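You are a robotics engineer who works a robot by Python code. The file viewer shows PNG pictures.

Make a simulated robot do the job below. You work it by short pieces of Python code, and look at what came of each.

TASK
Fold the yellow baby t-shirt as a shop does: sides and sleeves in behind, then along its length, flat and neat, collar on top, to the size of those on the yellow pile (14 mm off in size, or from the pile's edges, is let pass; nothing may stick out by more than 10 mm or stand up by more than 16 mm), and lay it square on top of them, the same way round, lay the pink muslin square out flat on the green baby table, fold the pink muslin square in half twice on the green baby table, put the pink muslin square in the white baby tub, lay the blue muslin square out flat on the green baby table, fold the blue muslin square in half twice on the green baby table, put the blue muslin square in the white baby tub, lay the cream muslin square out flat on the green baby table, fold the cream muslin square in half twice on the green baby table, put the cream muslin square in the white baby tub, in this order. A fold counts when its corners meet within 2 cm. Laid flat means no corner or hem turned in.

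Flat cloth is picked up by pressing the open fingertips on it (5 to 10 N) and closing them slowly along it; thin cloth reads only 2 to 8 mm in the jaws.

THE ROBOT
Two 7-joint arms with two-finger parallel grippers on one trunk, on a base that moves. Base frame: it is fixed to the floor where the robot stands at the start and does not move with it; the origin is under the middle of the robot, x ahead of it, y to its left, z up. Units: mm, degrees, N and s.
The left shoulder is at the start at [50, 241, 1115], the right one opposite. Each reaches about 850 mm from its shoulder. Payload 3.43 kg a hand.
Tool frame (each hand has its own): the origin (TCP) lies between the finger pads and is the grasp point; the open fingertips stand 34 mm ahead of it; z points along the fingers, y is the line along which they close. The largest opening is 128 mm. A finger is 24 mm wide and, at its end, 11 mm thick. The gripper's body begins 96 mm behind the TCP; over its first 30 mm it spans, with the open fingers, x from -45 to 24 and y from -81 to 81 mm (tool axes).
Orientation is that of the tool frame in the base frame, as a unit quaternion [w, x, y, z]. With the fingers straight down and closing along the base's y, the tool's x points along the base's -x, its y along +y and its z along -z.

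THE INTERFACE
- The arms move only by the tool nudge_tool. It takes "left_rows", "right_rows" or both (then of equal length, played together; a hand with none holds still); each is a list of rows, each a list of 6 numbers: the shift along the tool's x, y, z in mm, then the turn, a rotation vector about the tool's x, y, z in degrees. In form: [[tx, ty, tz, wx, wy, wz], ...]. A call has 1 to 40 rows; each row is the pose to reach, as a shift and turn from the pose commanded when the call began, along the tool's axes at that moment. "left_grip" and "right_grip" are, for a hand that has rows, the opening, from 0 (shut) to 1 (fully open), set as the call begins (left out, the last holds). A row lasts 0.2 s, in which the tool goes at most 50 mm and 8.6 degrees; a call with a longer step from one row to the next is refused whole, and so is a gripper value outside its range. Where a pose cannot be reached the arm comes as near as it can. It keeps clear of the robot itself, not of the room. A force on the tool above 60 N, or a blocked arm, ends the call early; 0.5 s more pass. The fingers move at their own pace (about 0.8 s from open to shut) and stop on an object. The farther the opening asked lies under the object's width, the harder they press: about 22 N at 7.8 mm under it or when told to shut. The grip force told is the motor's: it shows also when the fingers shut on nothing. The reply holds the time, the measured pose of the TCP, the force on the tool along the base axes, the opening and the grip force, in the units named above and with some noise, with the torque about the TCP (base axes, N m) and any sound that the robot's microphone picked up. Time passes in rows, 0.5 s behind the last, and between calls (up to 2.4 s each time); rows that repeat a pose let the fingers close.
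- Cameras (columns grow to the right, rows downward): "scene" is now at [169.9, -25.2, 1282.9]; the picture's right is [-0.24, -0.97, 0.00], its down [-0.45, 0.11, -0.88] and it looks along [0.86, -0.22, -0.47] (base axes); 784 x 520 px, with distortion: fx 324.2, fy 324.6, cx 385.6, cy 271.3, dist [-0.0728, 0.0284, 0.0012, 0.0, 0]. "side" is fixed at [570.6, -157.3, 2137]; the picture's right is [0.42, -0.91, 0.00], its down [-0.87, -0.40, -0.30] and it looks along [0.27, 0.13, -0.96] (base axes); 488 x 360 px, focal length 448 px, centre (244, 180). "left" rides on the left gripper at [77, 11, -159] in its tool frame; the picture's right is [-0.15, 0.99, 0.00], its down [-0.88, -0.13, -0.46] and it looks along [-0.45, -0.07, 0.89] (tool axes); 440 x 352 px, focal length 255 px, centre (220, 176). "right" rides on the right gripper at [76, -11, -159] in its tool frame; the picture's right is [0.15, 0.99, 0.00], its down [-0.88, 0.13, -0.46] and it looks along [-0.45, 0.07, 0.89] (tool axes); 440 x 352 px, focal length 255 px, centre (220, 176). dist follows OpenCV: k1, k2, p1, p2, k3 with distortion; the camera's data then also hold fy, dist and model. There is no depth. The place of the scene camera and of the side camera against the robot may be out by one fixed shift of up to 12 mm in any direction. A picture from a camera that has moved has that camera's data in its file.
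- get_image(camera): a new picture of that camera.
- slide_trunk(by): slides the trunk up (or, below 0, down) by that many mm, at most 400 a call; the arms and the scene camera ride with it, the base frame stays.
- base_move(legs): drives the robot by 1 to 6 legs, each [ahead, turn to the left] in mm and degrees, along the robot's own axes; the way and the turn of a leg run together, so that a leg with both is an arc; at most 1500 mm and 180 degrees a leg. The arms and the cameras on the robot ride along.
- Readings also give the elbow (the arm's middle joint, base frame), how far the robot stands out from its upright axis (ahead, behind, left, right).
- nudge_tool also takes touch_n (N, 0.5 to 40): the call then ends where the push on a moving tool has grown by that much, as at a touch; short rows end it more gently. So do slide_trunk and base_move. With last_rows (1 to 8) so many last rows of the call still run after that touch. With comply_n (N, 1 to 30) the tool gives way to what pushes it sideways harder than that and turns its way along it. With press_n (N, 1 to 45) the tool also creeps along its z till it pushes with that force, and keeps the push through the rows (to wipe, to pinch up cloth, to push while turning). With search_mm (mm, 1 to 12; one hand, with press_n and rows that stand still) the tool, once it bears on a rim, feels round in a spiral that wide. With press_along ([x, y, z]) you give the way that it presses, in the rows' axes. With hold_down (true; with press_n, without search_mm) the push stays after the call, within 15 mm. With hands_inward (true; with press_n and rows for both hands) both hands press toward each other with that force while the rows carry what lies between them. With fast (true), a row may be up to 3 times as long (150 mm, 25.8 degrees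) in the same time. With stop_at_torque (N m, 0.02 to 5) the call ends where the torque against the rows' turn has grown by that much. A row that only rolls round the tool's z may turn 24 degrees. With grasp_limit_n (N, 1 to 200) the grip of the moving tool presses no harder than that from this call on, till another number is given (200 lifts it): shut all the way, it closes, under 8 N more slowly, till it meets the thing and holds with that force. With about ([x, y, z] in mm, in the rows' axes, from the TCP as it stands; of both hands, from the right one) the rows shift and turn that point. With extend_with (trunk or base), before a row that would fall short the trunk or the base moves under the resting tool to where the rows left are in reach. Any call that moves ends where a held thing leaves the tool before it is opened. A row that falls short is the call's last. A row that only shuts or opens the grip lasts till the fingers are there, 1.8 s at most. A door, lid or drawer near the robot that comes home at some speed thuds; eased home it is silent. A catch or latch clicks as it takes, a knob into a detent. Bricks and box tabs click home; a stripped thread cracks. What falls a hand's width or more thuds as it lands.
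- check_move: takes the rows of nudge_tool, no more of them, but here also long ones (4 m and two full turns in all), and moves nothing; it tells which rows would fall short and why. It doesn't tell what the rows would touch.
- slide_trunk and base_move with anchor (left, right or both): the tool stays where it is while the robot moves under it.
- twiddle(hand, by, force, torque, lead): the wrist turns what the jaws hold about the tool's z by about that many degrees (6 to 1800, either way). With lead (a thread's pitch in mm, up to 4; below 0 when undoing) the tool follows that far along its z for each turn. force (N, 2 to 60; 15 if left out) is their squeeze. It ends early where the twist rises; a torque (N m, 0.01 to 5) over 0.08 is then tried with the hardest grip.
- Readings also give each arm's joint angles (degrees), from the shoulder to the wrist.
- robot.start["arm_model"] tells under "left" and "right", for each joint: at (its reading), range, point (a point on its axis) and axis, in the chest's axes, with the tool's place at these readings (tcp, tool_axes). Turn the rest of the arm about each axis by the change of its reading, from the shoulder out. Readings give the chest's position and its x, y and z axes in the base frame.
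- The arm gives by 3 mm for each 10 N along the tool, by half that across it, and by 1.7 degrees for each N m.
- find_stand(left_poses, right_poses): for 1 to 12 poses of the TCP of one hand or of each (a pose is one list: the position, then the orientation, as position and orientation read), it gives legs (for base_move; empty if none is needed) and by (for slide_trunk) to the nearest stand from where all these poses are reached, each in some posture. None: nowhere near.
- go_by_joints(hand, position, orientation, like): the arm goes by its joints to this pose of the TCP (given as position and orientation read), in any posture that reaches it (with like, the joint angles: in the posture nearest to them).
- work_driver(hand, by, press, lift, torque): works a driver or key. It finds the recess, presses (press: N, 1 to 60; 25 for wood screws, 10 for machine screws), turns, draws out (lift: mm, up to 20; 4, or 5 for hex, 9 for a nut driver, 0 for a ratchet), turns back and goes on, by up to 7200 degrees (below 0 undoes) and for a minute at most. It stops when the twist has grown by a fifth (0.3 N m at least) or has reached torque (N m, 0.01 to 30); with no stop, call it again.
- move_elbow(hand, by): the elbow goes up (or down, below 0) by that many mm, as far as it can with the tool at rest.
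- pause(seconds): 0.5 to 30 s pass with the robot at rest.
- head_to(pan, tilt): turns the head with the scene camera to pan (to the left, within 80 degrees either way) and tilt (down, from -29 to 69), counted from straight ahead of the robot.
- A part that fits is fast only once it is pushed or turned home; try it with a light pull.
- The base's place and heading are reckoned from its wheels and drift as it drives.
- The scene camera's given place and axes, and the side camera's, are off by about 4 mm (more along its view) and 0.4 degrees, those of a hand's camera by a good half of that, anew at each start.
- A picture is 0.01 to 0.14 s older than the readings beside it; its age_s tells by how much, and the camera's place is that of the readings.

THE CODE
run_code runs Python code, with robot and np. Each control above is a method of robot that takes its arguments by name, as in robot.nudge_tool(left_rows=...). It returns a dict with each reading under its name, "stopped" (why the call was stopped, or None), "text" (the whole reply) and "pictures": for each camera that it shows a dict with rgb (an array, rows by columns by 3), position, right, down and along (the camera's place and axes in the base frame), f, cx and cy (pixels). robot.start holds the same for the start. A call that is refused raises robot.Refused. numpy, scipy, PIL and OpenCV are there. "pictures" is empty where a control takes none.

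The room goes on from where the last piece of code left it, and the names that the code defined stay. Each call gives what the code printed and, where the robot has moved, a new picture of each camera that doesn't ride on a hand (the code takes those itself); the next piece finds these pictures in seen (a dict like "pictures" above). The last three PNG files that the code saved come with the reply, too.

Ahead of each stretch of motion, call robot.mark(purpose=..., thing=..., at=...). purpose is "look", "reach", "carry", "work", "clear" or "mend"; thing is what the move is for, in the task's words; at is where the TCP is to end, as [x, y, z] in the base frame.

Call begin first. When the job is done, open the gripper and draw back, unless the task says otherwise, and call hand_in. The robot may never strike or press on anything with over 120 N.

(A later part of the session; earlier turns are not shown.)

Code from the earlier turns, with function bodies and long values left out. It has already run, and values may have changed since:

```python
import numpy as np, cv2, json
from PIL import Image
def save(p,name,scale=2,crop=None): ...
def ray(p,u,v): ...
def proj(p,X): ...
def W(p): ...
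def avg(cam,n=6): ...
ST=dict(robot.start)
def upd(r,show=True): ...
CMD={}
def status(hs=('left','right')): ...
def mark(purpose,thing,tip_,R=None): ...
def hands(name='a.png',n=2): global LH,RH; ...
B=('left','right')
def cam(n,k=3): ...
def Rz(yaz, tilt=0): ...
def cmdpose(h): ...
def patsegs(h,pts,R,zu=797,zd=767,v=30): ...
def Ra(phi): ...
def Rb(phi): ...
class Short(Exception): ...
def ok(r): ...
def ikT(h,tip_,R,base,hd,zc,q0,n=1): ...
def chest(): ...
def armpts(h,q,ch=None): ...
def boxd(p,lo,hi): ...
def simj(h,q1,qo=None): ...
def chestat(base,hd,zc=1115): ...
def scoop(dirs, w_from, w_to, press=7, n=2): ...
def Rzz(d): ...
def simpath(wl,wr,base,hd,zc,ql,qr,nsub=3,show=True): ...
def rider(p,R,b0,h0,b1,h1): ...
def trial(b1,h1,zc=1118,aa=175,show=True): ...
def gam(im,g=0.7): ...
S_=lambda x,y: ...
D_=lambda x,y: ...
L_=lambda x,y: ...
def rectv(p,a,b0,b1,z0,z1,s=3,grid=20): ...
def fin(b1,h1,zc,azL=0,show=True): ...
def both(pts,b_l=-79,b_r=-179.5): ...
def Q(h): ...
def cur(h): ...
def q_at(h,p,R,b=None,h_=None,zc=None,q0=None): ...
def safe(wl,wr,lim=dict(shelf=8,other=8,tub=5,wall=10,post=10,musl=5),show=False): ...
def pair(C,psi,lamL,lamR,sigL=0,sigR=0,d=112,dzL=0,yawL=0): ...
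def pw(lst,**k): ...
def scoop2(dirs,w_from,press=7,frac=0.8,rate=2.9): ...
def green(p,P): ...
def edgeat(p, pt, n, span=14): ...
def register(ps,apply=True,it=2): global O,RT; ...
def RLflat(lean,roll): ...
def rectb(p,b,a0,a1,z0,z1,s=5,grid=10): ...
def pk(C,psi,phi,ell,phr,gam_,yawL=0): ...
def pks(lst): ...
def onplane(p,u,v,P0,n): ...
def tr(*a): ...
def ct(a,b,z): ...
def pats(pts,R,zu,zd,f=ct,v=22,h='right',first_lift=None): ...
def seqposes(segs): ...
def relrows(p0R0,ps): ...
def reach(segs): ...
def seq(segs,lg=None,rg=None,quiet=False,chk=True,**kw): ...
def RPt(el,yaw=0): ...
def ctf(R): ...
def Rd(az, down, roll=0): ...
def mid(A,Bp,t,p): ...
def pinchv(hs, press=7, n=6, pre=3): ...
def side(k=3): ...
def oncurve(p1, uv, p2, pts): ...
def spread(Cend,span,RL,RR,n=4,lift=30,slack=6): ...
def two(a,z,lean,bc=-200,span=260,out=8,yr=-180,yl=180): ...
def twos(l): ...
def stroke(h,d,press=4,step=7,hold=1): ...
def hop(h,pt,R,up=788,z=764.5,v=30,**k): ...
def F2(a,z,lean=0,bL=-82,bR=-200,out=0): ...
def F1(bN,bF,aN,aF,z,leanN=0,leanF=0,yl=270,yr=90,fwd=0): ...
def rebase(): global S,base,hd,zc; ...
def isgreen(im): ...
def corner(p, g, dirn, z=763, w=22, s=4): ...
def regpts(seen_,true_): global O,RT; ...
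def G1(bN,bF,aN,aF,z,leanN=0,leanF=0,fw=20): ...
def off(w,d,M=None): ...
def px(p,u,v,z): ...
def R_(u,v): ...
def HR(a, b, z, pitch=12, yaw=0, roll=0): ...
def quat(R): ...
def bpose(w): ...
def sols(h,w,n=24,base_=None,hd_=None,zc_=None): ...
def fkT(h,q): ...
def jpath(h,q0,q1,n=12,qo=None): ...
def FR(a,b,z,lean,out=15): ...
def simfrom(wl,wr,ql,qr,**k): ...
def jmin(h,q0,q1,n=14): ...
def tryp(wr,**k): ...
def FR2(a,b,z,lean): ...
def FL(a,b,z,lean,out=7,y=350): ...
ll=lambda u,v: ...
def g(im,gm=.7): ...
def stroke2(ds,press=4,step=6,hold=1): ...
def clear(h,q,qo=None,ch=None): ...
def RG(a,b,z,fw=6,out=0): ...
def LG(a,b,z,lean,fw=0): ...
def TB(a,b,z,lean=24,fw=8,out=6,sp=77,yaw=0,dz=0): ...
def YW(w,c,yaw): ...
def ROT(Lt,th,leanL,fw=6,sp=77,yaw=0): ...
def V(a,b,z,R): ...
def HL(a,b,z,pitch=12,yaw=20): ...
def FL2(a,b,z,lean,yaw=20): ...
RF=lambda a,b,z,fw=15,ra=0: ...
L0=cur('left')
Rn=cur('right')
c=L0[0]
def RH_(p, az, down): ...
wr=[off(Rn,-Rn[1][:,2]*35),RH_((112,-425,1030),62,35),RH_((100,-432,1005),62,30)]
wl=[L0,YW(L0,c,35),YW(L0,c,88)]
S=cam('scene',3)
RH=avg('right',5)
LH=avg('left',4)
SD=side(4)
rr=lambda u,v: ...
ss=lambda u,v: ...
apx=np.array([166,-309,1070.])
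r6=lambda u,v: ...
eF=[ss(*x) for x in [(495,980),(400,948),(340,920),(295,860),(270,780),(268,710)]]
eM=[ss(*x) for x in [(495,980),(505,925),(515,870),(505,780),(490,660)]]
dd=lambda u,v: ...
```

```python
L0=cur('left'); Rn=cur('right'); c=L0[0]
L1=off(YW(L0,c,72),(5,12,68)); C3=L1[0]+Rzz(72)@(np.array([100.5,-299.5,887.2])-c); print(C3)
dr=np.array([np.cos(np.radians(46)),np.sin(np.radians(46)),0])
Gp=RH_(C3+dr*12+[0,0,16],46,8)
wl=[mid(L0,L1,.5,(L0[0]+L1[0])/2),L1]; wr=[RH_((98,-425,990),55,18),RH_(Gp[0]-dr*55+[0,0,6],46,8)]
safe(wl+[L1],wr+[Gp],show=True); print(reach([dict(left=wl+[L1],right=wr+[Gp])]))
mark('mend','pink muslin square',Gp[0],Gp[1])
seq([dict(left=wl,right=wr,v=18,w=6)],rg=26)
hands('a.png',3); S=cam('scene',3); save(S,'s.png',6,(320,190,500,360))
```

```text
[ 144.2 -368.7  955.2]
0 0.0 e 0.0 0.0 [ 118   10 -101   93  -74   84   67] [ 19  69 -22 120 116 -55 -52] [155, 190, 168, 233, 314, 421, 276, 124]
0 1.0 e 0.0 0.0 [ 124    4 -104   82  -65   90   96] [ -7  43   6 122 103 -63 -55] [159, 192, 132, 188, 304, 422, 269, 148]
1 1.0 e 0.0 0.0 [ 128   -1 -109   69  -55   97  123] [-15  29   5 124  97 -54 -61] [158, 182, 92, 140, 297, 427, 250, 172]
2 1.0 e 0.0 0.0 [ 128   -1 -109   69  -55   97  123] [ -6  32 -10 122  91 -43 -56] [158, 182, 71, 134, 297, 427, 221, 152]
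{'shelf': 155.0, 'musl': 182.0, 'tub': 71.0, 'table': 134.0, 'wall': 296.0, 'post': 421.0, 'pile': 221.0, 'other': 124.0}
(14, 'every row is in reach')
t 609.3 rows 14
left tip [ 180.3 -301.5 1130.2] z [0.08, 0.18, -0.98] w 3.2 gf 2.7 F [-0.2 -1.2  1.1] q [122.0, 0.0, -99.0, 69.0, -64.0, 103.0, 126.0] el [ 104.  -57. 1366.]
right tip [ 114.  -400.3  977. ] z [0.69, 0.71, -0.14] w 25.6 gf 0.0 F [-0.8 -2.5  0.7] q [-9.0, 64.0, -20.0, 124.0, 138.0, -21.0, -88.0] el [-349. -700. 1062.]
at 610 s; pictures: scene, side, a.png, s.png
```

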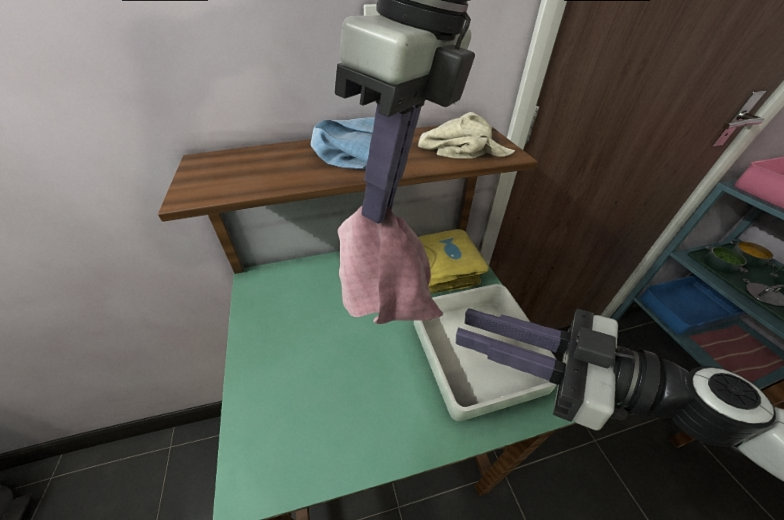

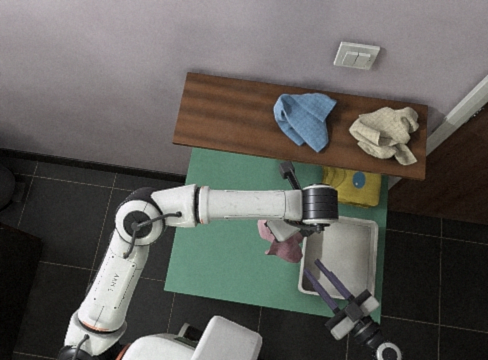

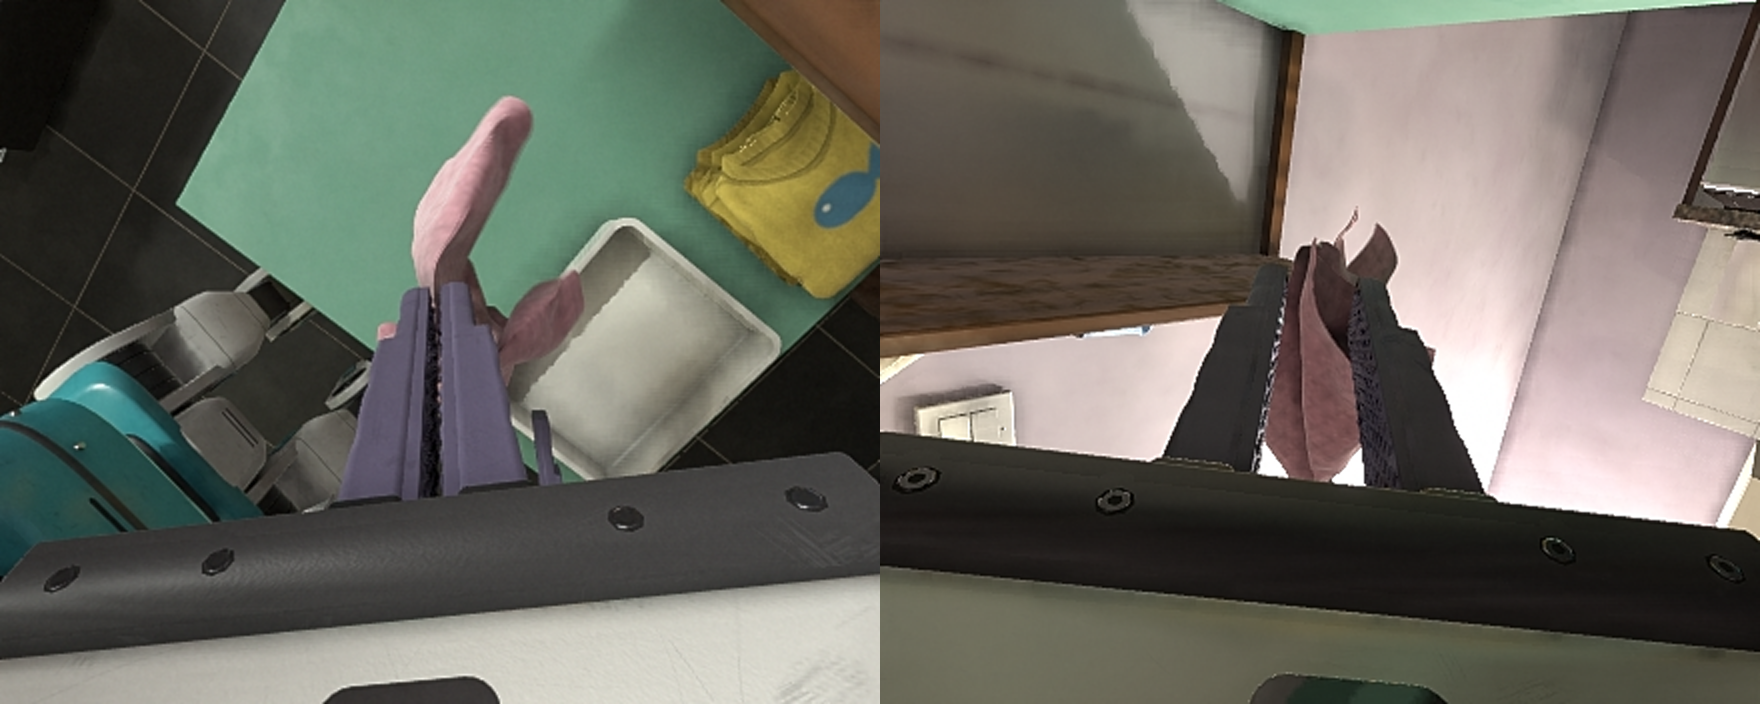

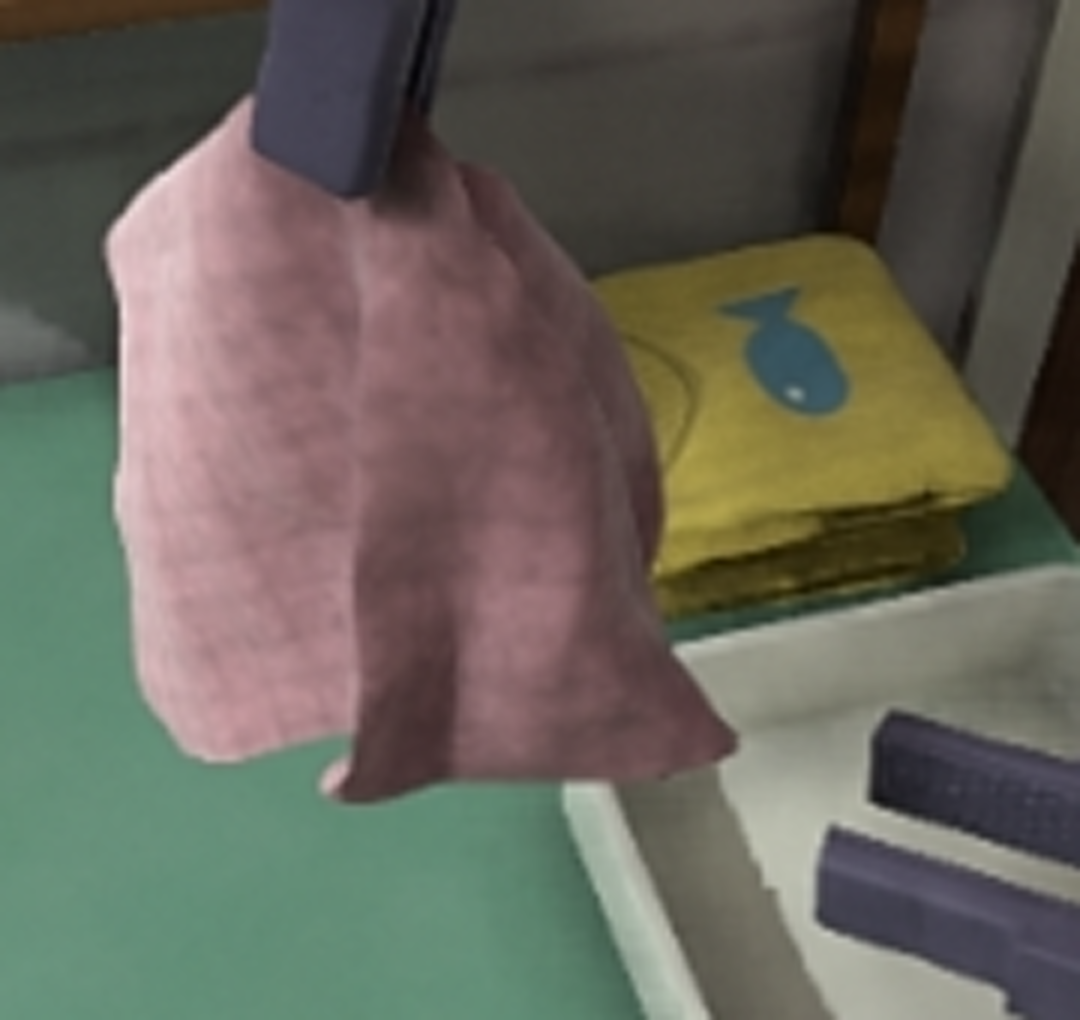

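```python
ss=lambda u,v:(320+u/6,190+v/6)
X,e=tr(ray(RH,(1315-880)/2,119),ray(S,*ss(738,745))); print(X,e)
print(tr(ray(RH,(1303-880)/2,150),ray(S,*ss(738,745))))
print(oncurve(RH,((1303-880)/2,150),S,[ss(738,745),ss(660,778),ss(560,780)]),oncurve(RH,((1303-880)/2,150),S,[ss(738,745),ss(675,655),ss(640,590)]))
print(oncurve(RH,((1307-880)/2,135),S,[ss(738,745),ss(660,778),ss(560,780)]))
```

```text
[ 144.3 -384.   960.2] [6.6 6.6]
(array([ 137.8, -382.6,  982.7]), array([2.7, 2.7]))
(array([ 137.8, -382.6,  982.7]), array([2.7, 2.7])) (array([ 147. , -376. ,  987.2]), array([0.1, 0.1]))
(array([ 142.5, -380.6,  971.1]), array([0.1, 0.1]))
at 610 s; pictures: none, as the robot has not moved
```

```python
print(oncurve(RH,((1315-880)/2,119),S,[ss(738,745),ss(700,765),ss(660,778),ss(560,780)]))
print((proj(S,W(C3[None]))[0]-[320,190])*6,proj(RH,W(C3[None]))[0]*2+[880,0])
RH=avg('right',4); Image.fromarray(g(cv2.resize(RH['rgb'][90:250,170:290],None,fx=7,fy=7,interpolation=cv2.INTER_CUBIC),.7)).save('a.png')
```

```text
(array([ 148.4, -371.9,  957.5]), array([0.1, 0.1]))
[665.4 796.6] [1326.7  234.8]
at 610 s; pictures: a.png
```

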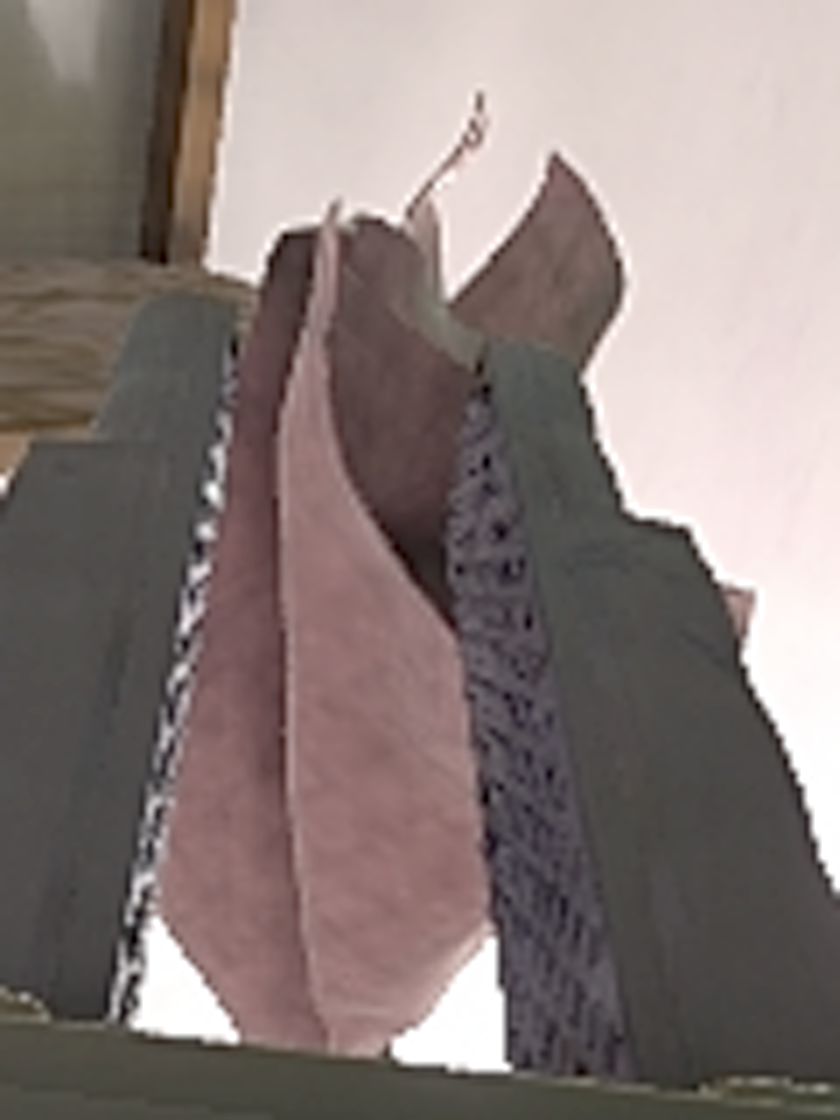

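```python
Gp=RH_((156,-365,965),46,6)
seq([dict(right=[RH_((135,-387,968),46,7),Gp],v=14)],quiet=True)
seq([dict(right=[Gp],hold=2)],rg=0)
RH=avg('right',3); S=cam('scene',3); save(S,'s.png',6,(320,190,500,360)); Image.fromarray(g(cv2.resize(RH['rgb'][70:230,150:290],None,fx=6,fy=6,interpolation=cv2.INTER_CUBIC),.7)).save('a.png')
```

```text
t 613.5 rows 5
right tip [ 156.2 -365.3  965.3] z [0.69, 0.72, -0.1] w 1.8 gf 22.6 F [-0.8 -2.4  0.4] q [7.0, 55.0, -35.0, 118.0, 128.0, -19.0, -82.0] el [-302. -685. 1024.]
at 614 s; pictures: scene, side, s.png, a.png
```

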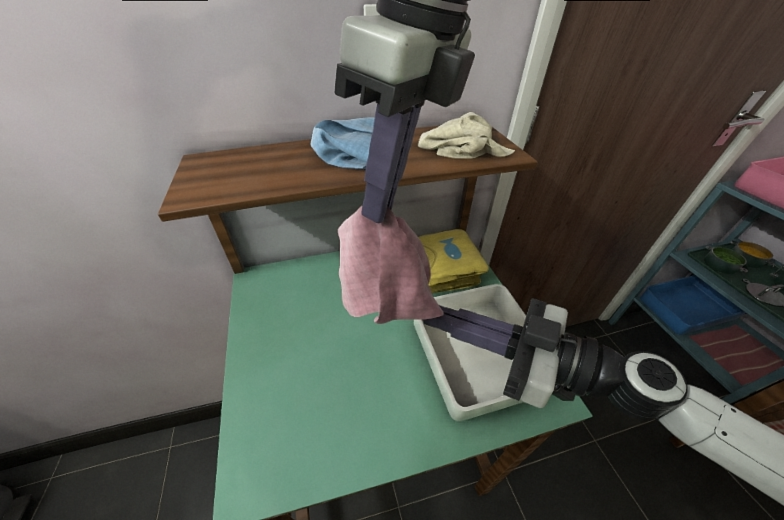

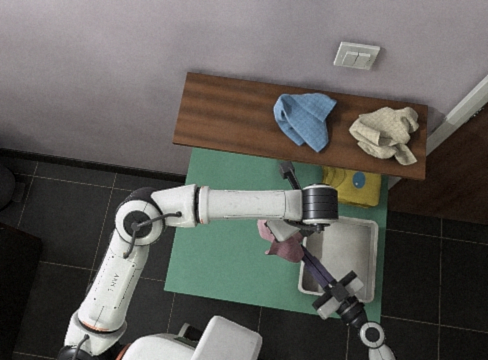

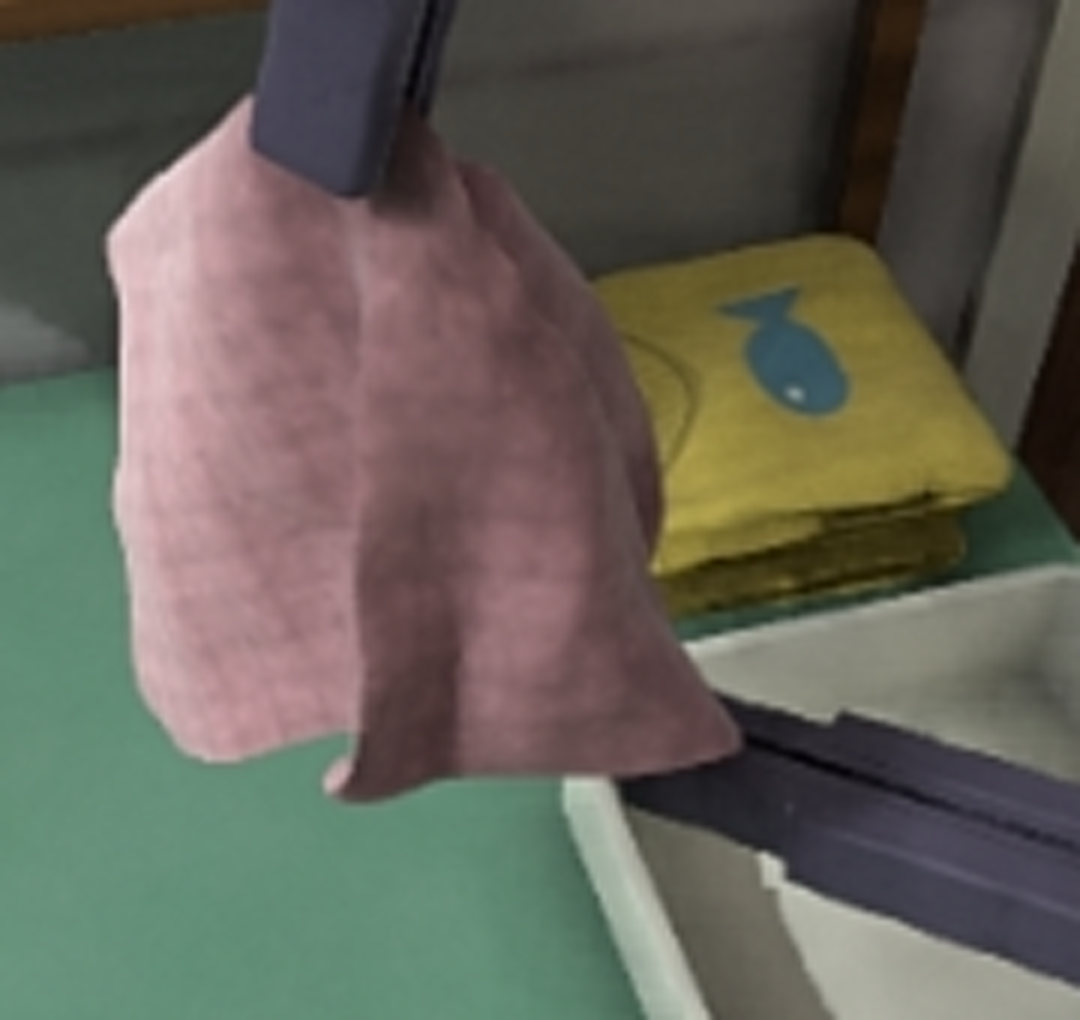

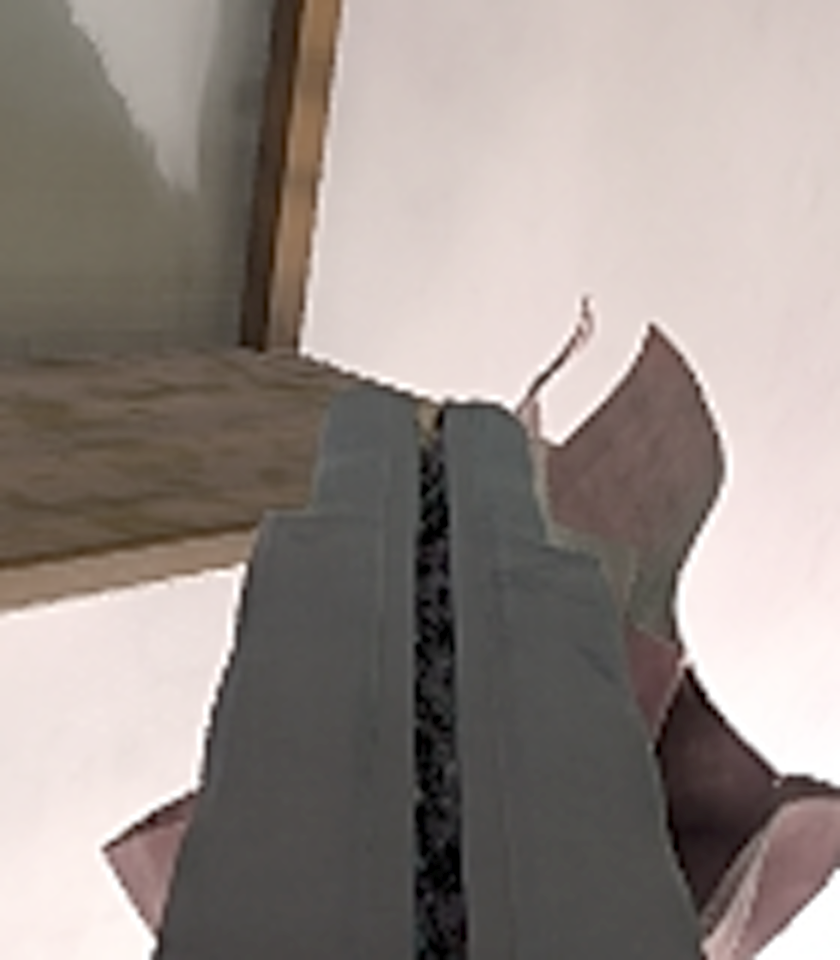

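```python
L0=cur('left'); Rn=cur('right')
LW=V(190,-205,900,Rd(-116,14)); RU=V(185,-385,1150,Rzz(-21)@Ra(18)@Rz(-180,0))
wl=[mid(L0,LW,.15,(182,-275,1105)),mid(L0,LW,.33,(185,-270,1060)),mid(L0,LW,.5,(185,-300,1005))]
wr=[mid(Rn,RU,.33,(160,-395,1020)),mid(Rn,RU,.7,(175,-405,1095)),RU]
wl2=[mid(L0,LW,.62,(185,-255,1000)),mid(L0,LW,.82,(187,-215,950)),LW]
safe(wl+wl2,wr+[RU]*3,show=True); print(reach([dict(left=wl+wl2,right=wr+[RU]*3)]))
```

```text
0 0.0 e 0.0 0.0 [ 128   -1 -109   69  -55   98  123] [  0  47 -24 118 111 -27 -70] [158, 182, 57, 121, 297, 427, 213, 158]
0 1.0 e 0.0 0.0 [ 126   17 -101  101  -73   84  120] [ 23  52 -21 123  90 -56 -31] [155, 185, 181, 246, 326, 406, 243, 115]
1 1.0 e 0.0 0.0 [ 109   35  -93  126 -102   75  110] [ 77  49 -54 108 101 -81 -21] [153, 188, 257, 286, 350, 391, 297, 106]
2 1.0 e 0.0 0.0 [  73   45  -77  132 -130   63   81] [113  32 -86  86 117 -90 -25] [152, 180, 195, 227, 312, 362, 259, 109]
3 1.0 e 0.0 0.0 [  45   60  -52  132 -114   45   36] [113  32 -86  86 117 -90 -25] [130, 180, 217, 221, 312, 320, 278, 168]
4 1.0 e 0.0 0.0 [ 32  62 -49 107 -51  45 -60] [113  32 -86  86 117 -90 -25] [82, 180, 211, 172, 281, 256, 275, 239]
5 1.0 e 0.0 0.0 [  46   47  -64   73  -36   75 -103] [113  32 -86  86 117 -90 -25] [48, 180, 191, 124, 200, 178, 258, 287]
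{'shelf': 48.0, 'musl': 180.0, 'tub': 57.0, 'table': 121.0, 'wall': 200.0, 'post': 178.0, 'pile': 213.0, 'other': 93.0}
(26, 'every row is in reach')
at 614 s; pictures: scene, side
```

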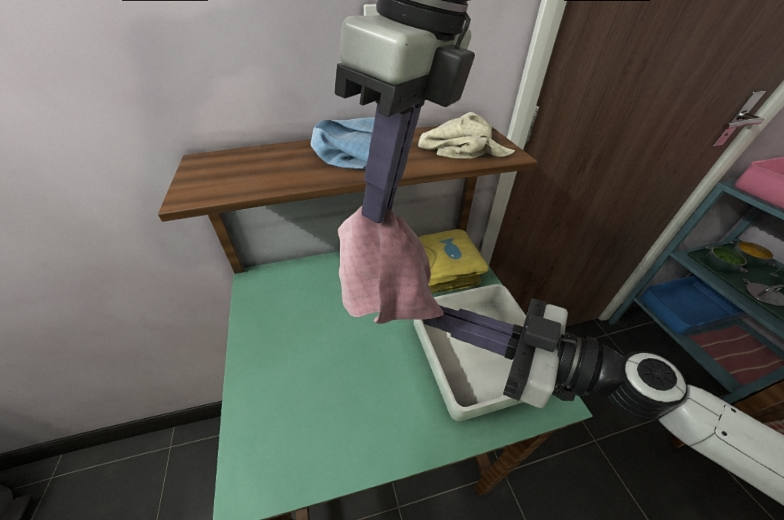

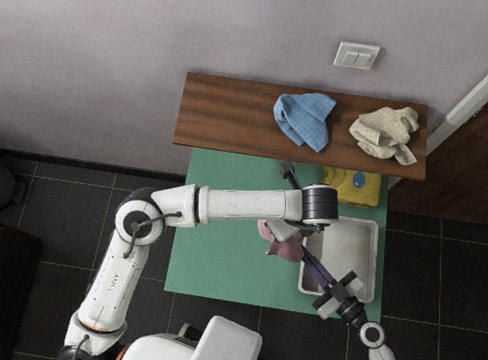

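```python
LW=V(190,-165,900,Rd(-112,14)); RU=V(190,-335,1150,Rzz(-21)@Ra(18)@Rz(-180,0))
wl=[mid(L0,LW,.15,(182,-255,1105)),mid(L0,LW,.33,(185,-230,1060)),mid(L0,LW,.5,(188,-255,1005))]
wr=[mid(Rn,RU,.33,(162,-375,1020)),mid(Rn,RU,.7,(178,-365,1095)),RU]
wl2=[mid(L0,LW,.62,(186,-205,1000)),mid(L0,LW,.82,(188,-170,950)),LW]
safe(wl+wl2,wr+[RU]*3); mark('mend','pink muslin square',RU[0],RU[1])
seq([dict(left=wl,right=wr,v=26,w=7)])
seq([dict(left=[wl[-1]],hold=0),dict(left=wl2,v=26,w=8)],lg=30)
r=upd(robot.base_move(legs=[[0,21.5]])); print(r['stopped'],ST['t'],ST['robot x, y, heading'])
for h in B: CMD[h]=None
S=cam('scene',4); register([S],apply=False); status(); hands('a.png',2); save(S,'s.png',2)
```

```text
{'shelf': 62.0, 'musl': 175.0, 'tub': 57.0, 'table': 121.0, 'wall': 217.0, 'post': 206.0, 'pile': 213.0, 'other': 92.0}
t 616.8 rows 14
left tip [ 187.9 -255.2 1007.1] z [0.39, -0.63, -0.68] w 4.6 gf 6.2 F [ 0.4 -1.6  4.8] q [103.0, 53.0, -108.0, 137.0, -130.0, 47.0, 94.0] el [ 104.  208. 1246.]
right tip [ 189.  -335.4 1148.8] z [0.11, 0.29, -0.95] w 1.8 gf 21.9 F [-1.7  0.6 -3.1] q [102.0, 23.0, -70.0, 85.0, 105.0, -98.0, -16.0] el [ -26. -610. 1273.]
t 621.2 rows 16
left tip [ 190.6 -164.4  901.4] z [-0.36, -0.9, -0.25] w 29.6 gf 0.1 F [-0.8  0.7  0.1] q [62.0, 57.0, -93.0, 78.0, -15.0, 68.0, -116.0] el [  75.  227. 1117.]
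None 622.9 [349.9, -160.9, 22.4]
n 22 shift [-1.2 -4.1] deg -0.25 res 0.09
left tip [151.7  -6.1 901.2] z [-0.02, -0.97, -0.25] w 29.6 gf 0.0 F [-1.7  0.5  1.8] q [62.0, 57.0, -93.0, 78.0, -15.0, 68.0, -116.0] el [ -96.  319. 1117.]
right tip [ 212.6 -167.2 1149.9] z [-0.0, 0.31, -0.95] w 1.8 gf 22.1 F [-1.3 -1.3 -0.2] q [102.0, 23.0, -69.0, 84.0, 105.0, -98.0, -17.0] el [ 109. -499. 1273.]
at 623 s; pictures: scene, side, a.png, s.png
```

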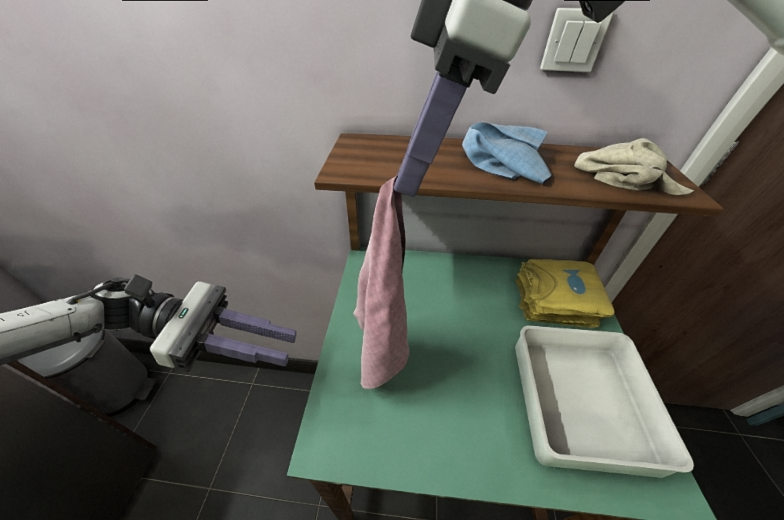

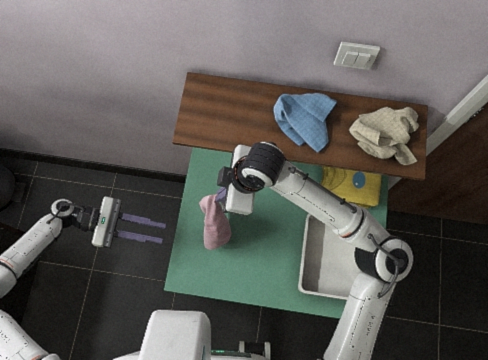

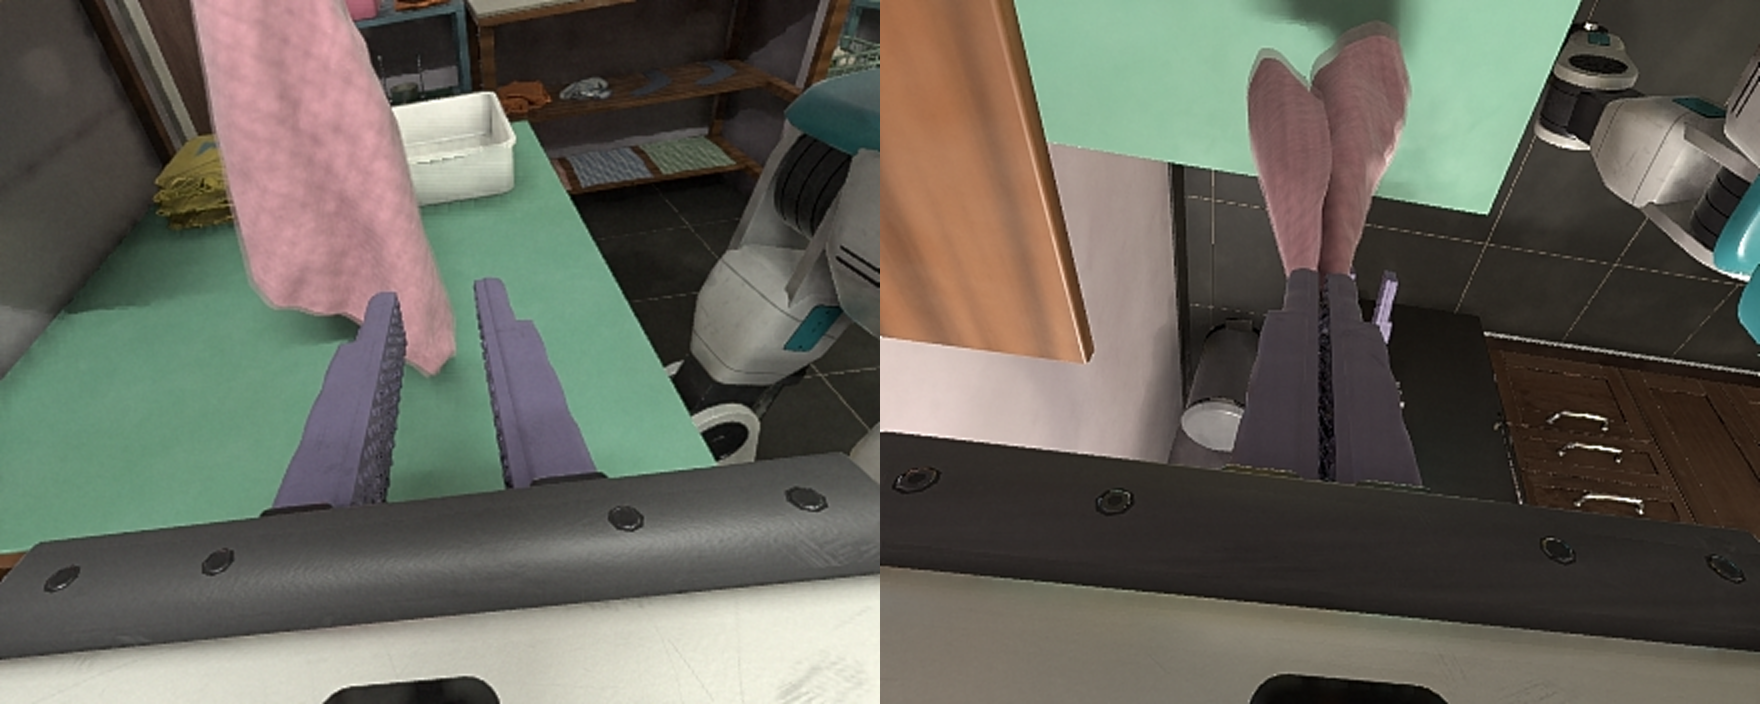

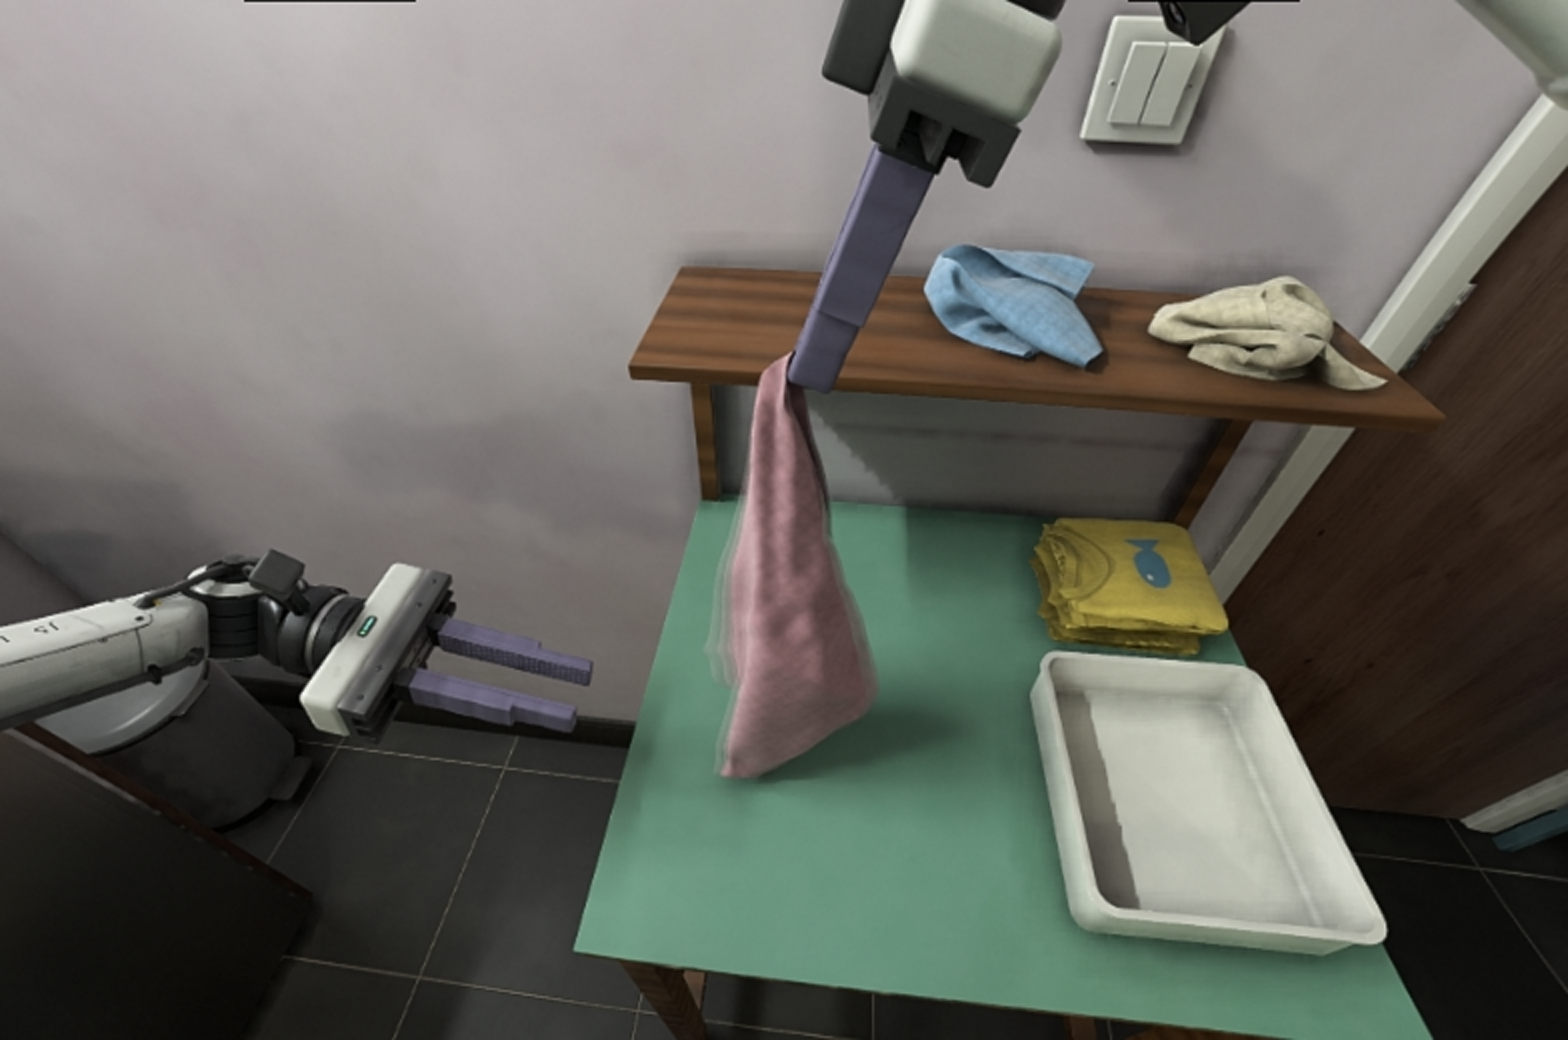

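```python
rebase(); LH=avg('left',1); RH=avg('right',1); S=cam('scene',1); SD=side(1)
Image.fromarray(np.hstack([g(cv2.resize(LH['rgb'][0:220,70:270],None,fx=4,fy=4,interpolation=cv2.INTER_CUBIC),.8),g(cv2.resize(RH['rgb'][0:220,150:300],None,fx=4,fy=4,interpolation=cv2.INTER_CUBIC),.8)])).save('a.png')
save(S,'s.png',5,(320,165,470,410)); save(SD,'b.png',10,(180,180,260,260)); print(robot.get_image(camera='left')['t'] if 't' in robot.get_image(camera='left') else '')
```

```text
n 22 shift [-1.1 -4.3] deg -0.23 res 0.15
n 21 shift [-0.1 -0. ] deg -0.03 res 0.12
[-258.3 -187.6] 6.0 1205.5
at 627 s; pictures: a.png, s.png, b.png
```

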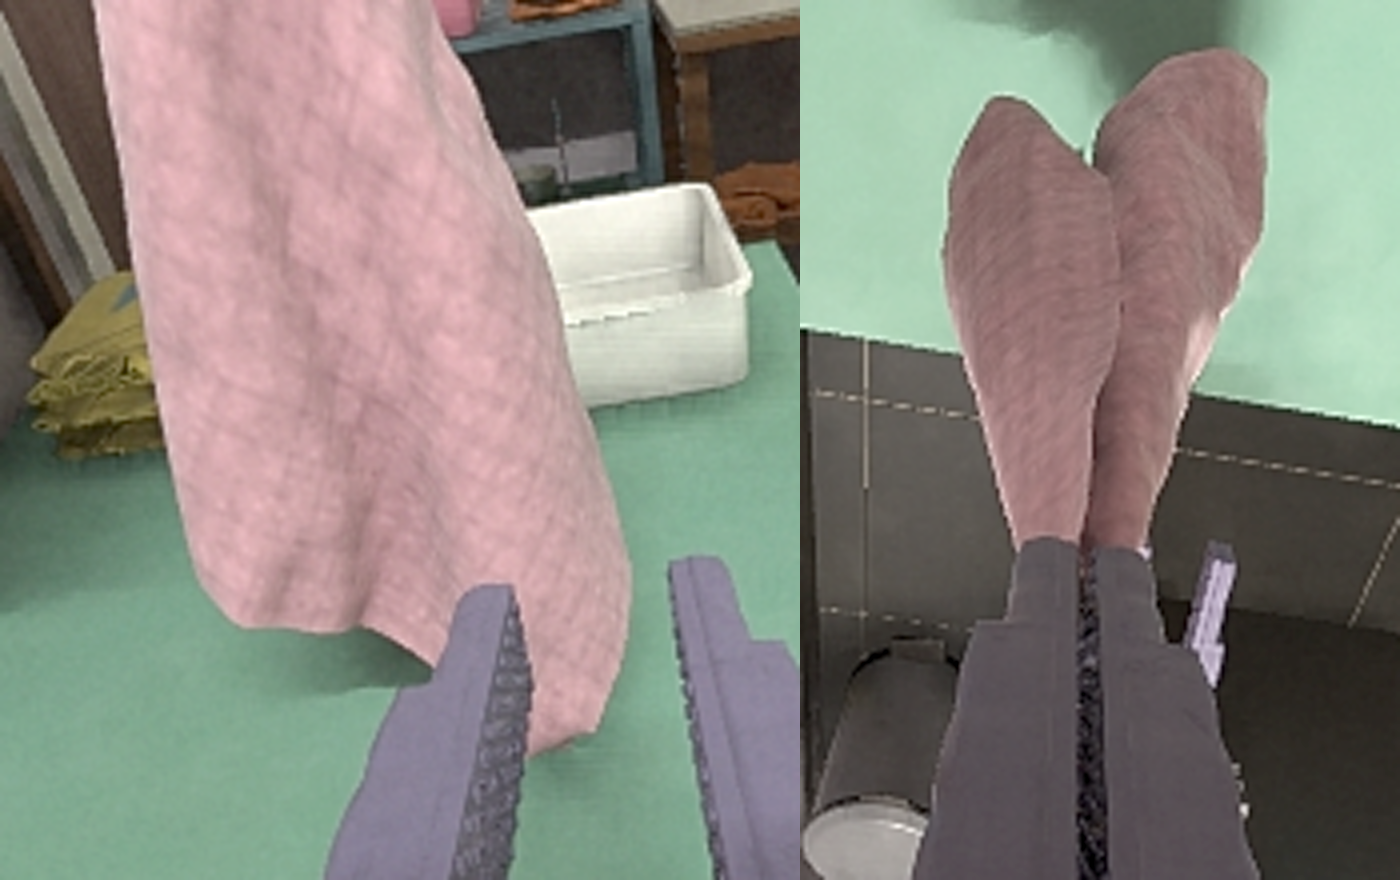

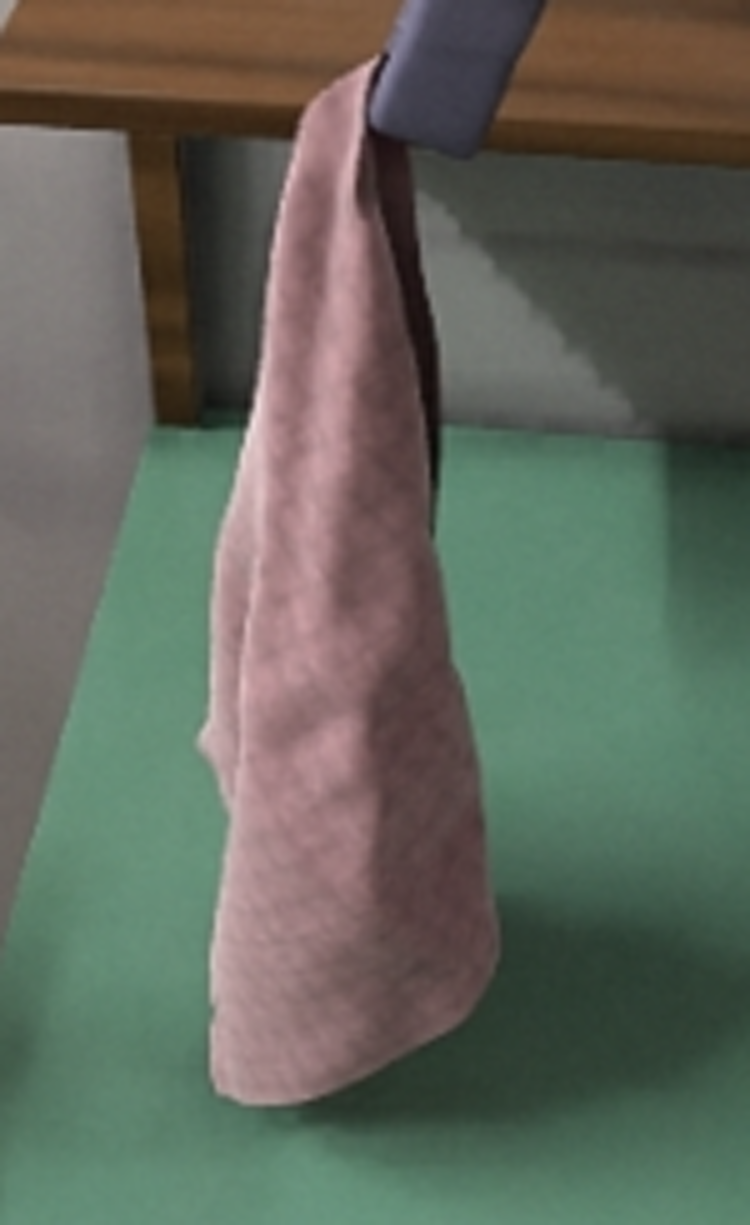

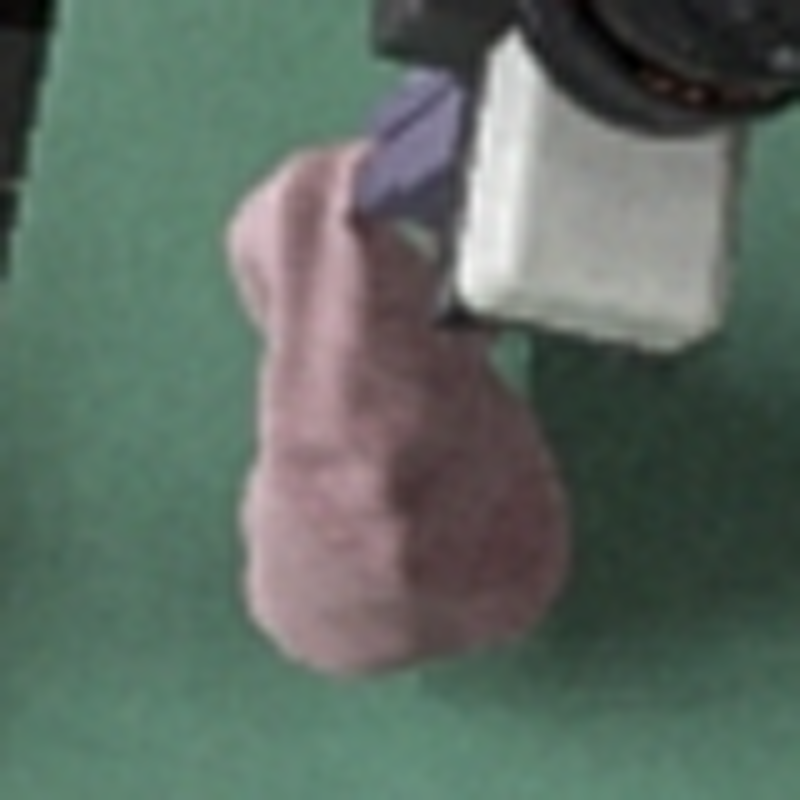

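```python
Rn=cur('right')
wr=[V(215,-178,1152,Ra(25)@Rz(-230,0)),V(218,-190,1153,Ra(33)@Rz(-285,0)),V(220,-200,1153,Ra(40)@Rz(-340,0))]
safe(None,wr,show=True); print(reach([dict(right=wr)]))
mark('mend','pink muslin square',wr[-1][0],wr[-1][1])
seq([dict(right=wr,v=20,w=8.3)])
LH=avg('left',1); RH=avg('right',1); S=cam('scene',1)
Image.fromarray(np.hstack([g(cv2.resize(LH['rgb'][0:220,70:290],None,fx=4,fy=4,interpolation=cv2.INTER_CUBIC),.8),g(cv2.resize(RH['rgb'][60:280,130:330],None,fx=4,fy=4,interpolation=cv2.INTER_CUBIC),.8)])).save('a.png')
save(S,'s.png',5,(340,165,490,410))
```

```text
0 0.0 e 0.0 0.0 [  49   56  -73   78  -27   71 -109] [112  25 -85  84 116 -89 -20] [138, 173, 386, 128, 274, 332, 417, 283]
0 1.0 e 0.0 0.0 [  40   54  -59   78  -35   74 -104] [108  33 -80  90 115 -86  28] [137, 165, 370, 128, 275, 333, 404, 294]
1 1.0 e 0.0 0.0 [  40   54  -59   78  -35   74 -104] [102  39 -74  94 115 -82  81] [143, 168, 363, 128, 285, 333, 395, 305]
2 1.0 e 0.0 0.0 [  40   54  -59   78  -35   74 -104] [ 99  46 -74  97 119 -76 131] [133, 153, 361, 128, 262, 333, 399, 311]
{'shelf': 133.0, 'musl': 153.0, 'tub': 360.0, 'table': 128.0, 'wall': 262.0, 'post': 332.0, 'pile': 394.0, 'other': 283.0}
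(26, 'every row is in reach')
t 633.1 rows 22
right tip [ 219.6 -199.4 1152.7] z [-0.0, 0.64, -0.77] w 1.8 gf 22.1 F [-0.4 -0.8  0.6] q [101.0, 46.0, -77.0, 97.0, 120.0, -75.0, 131.0] el [  63. -606. 1254.]
at 633 s; pictures: scene, side, a.png, s.png
```

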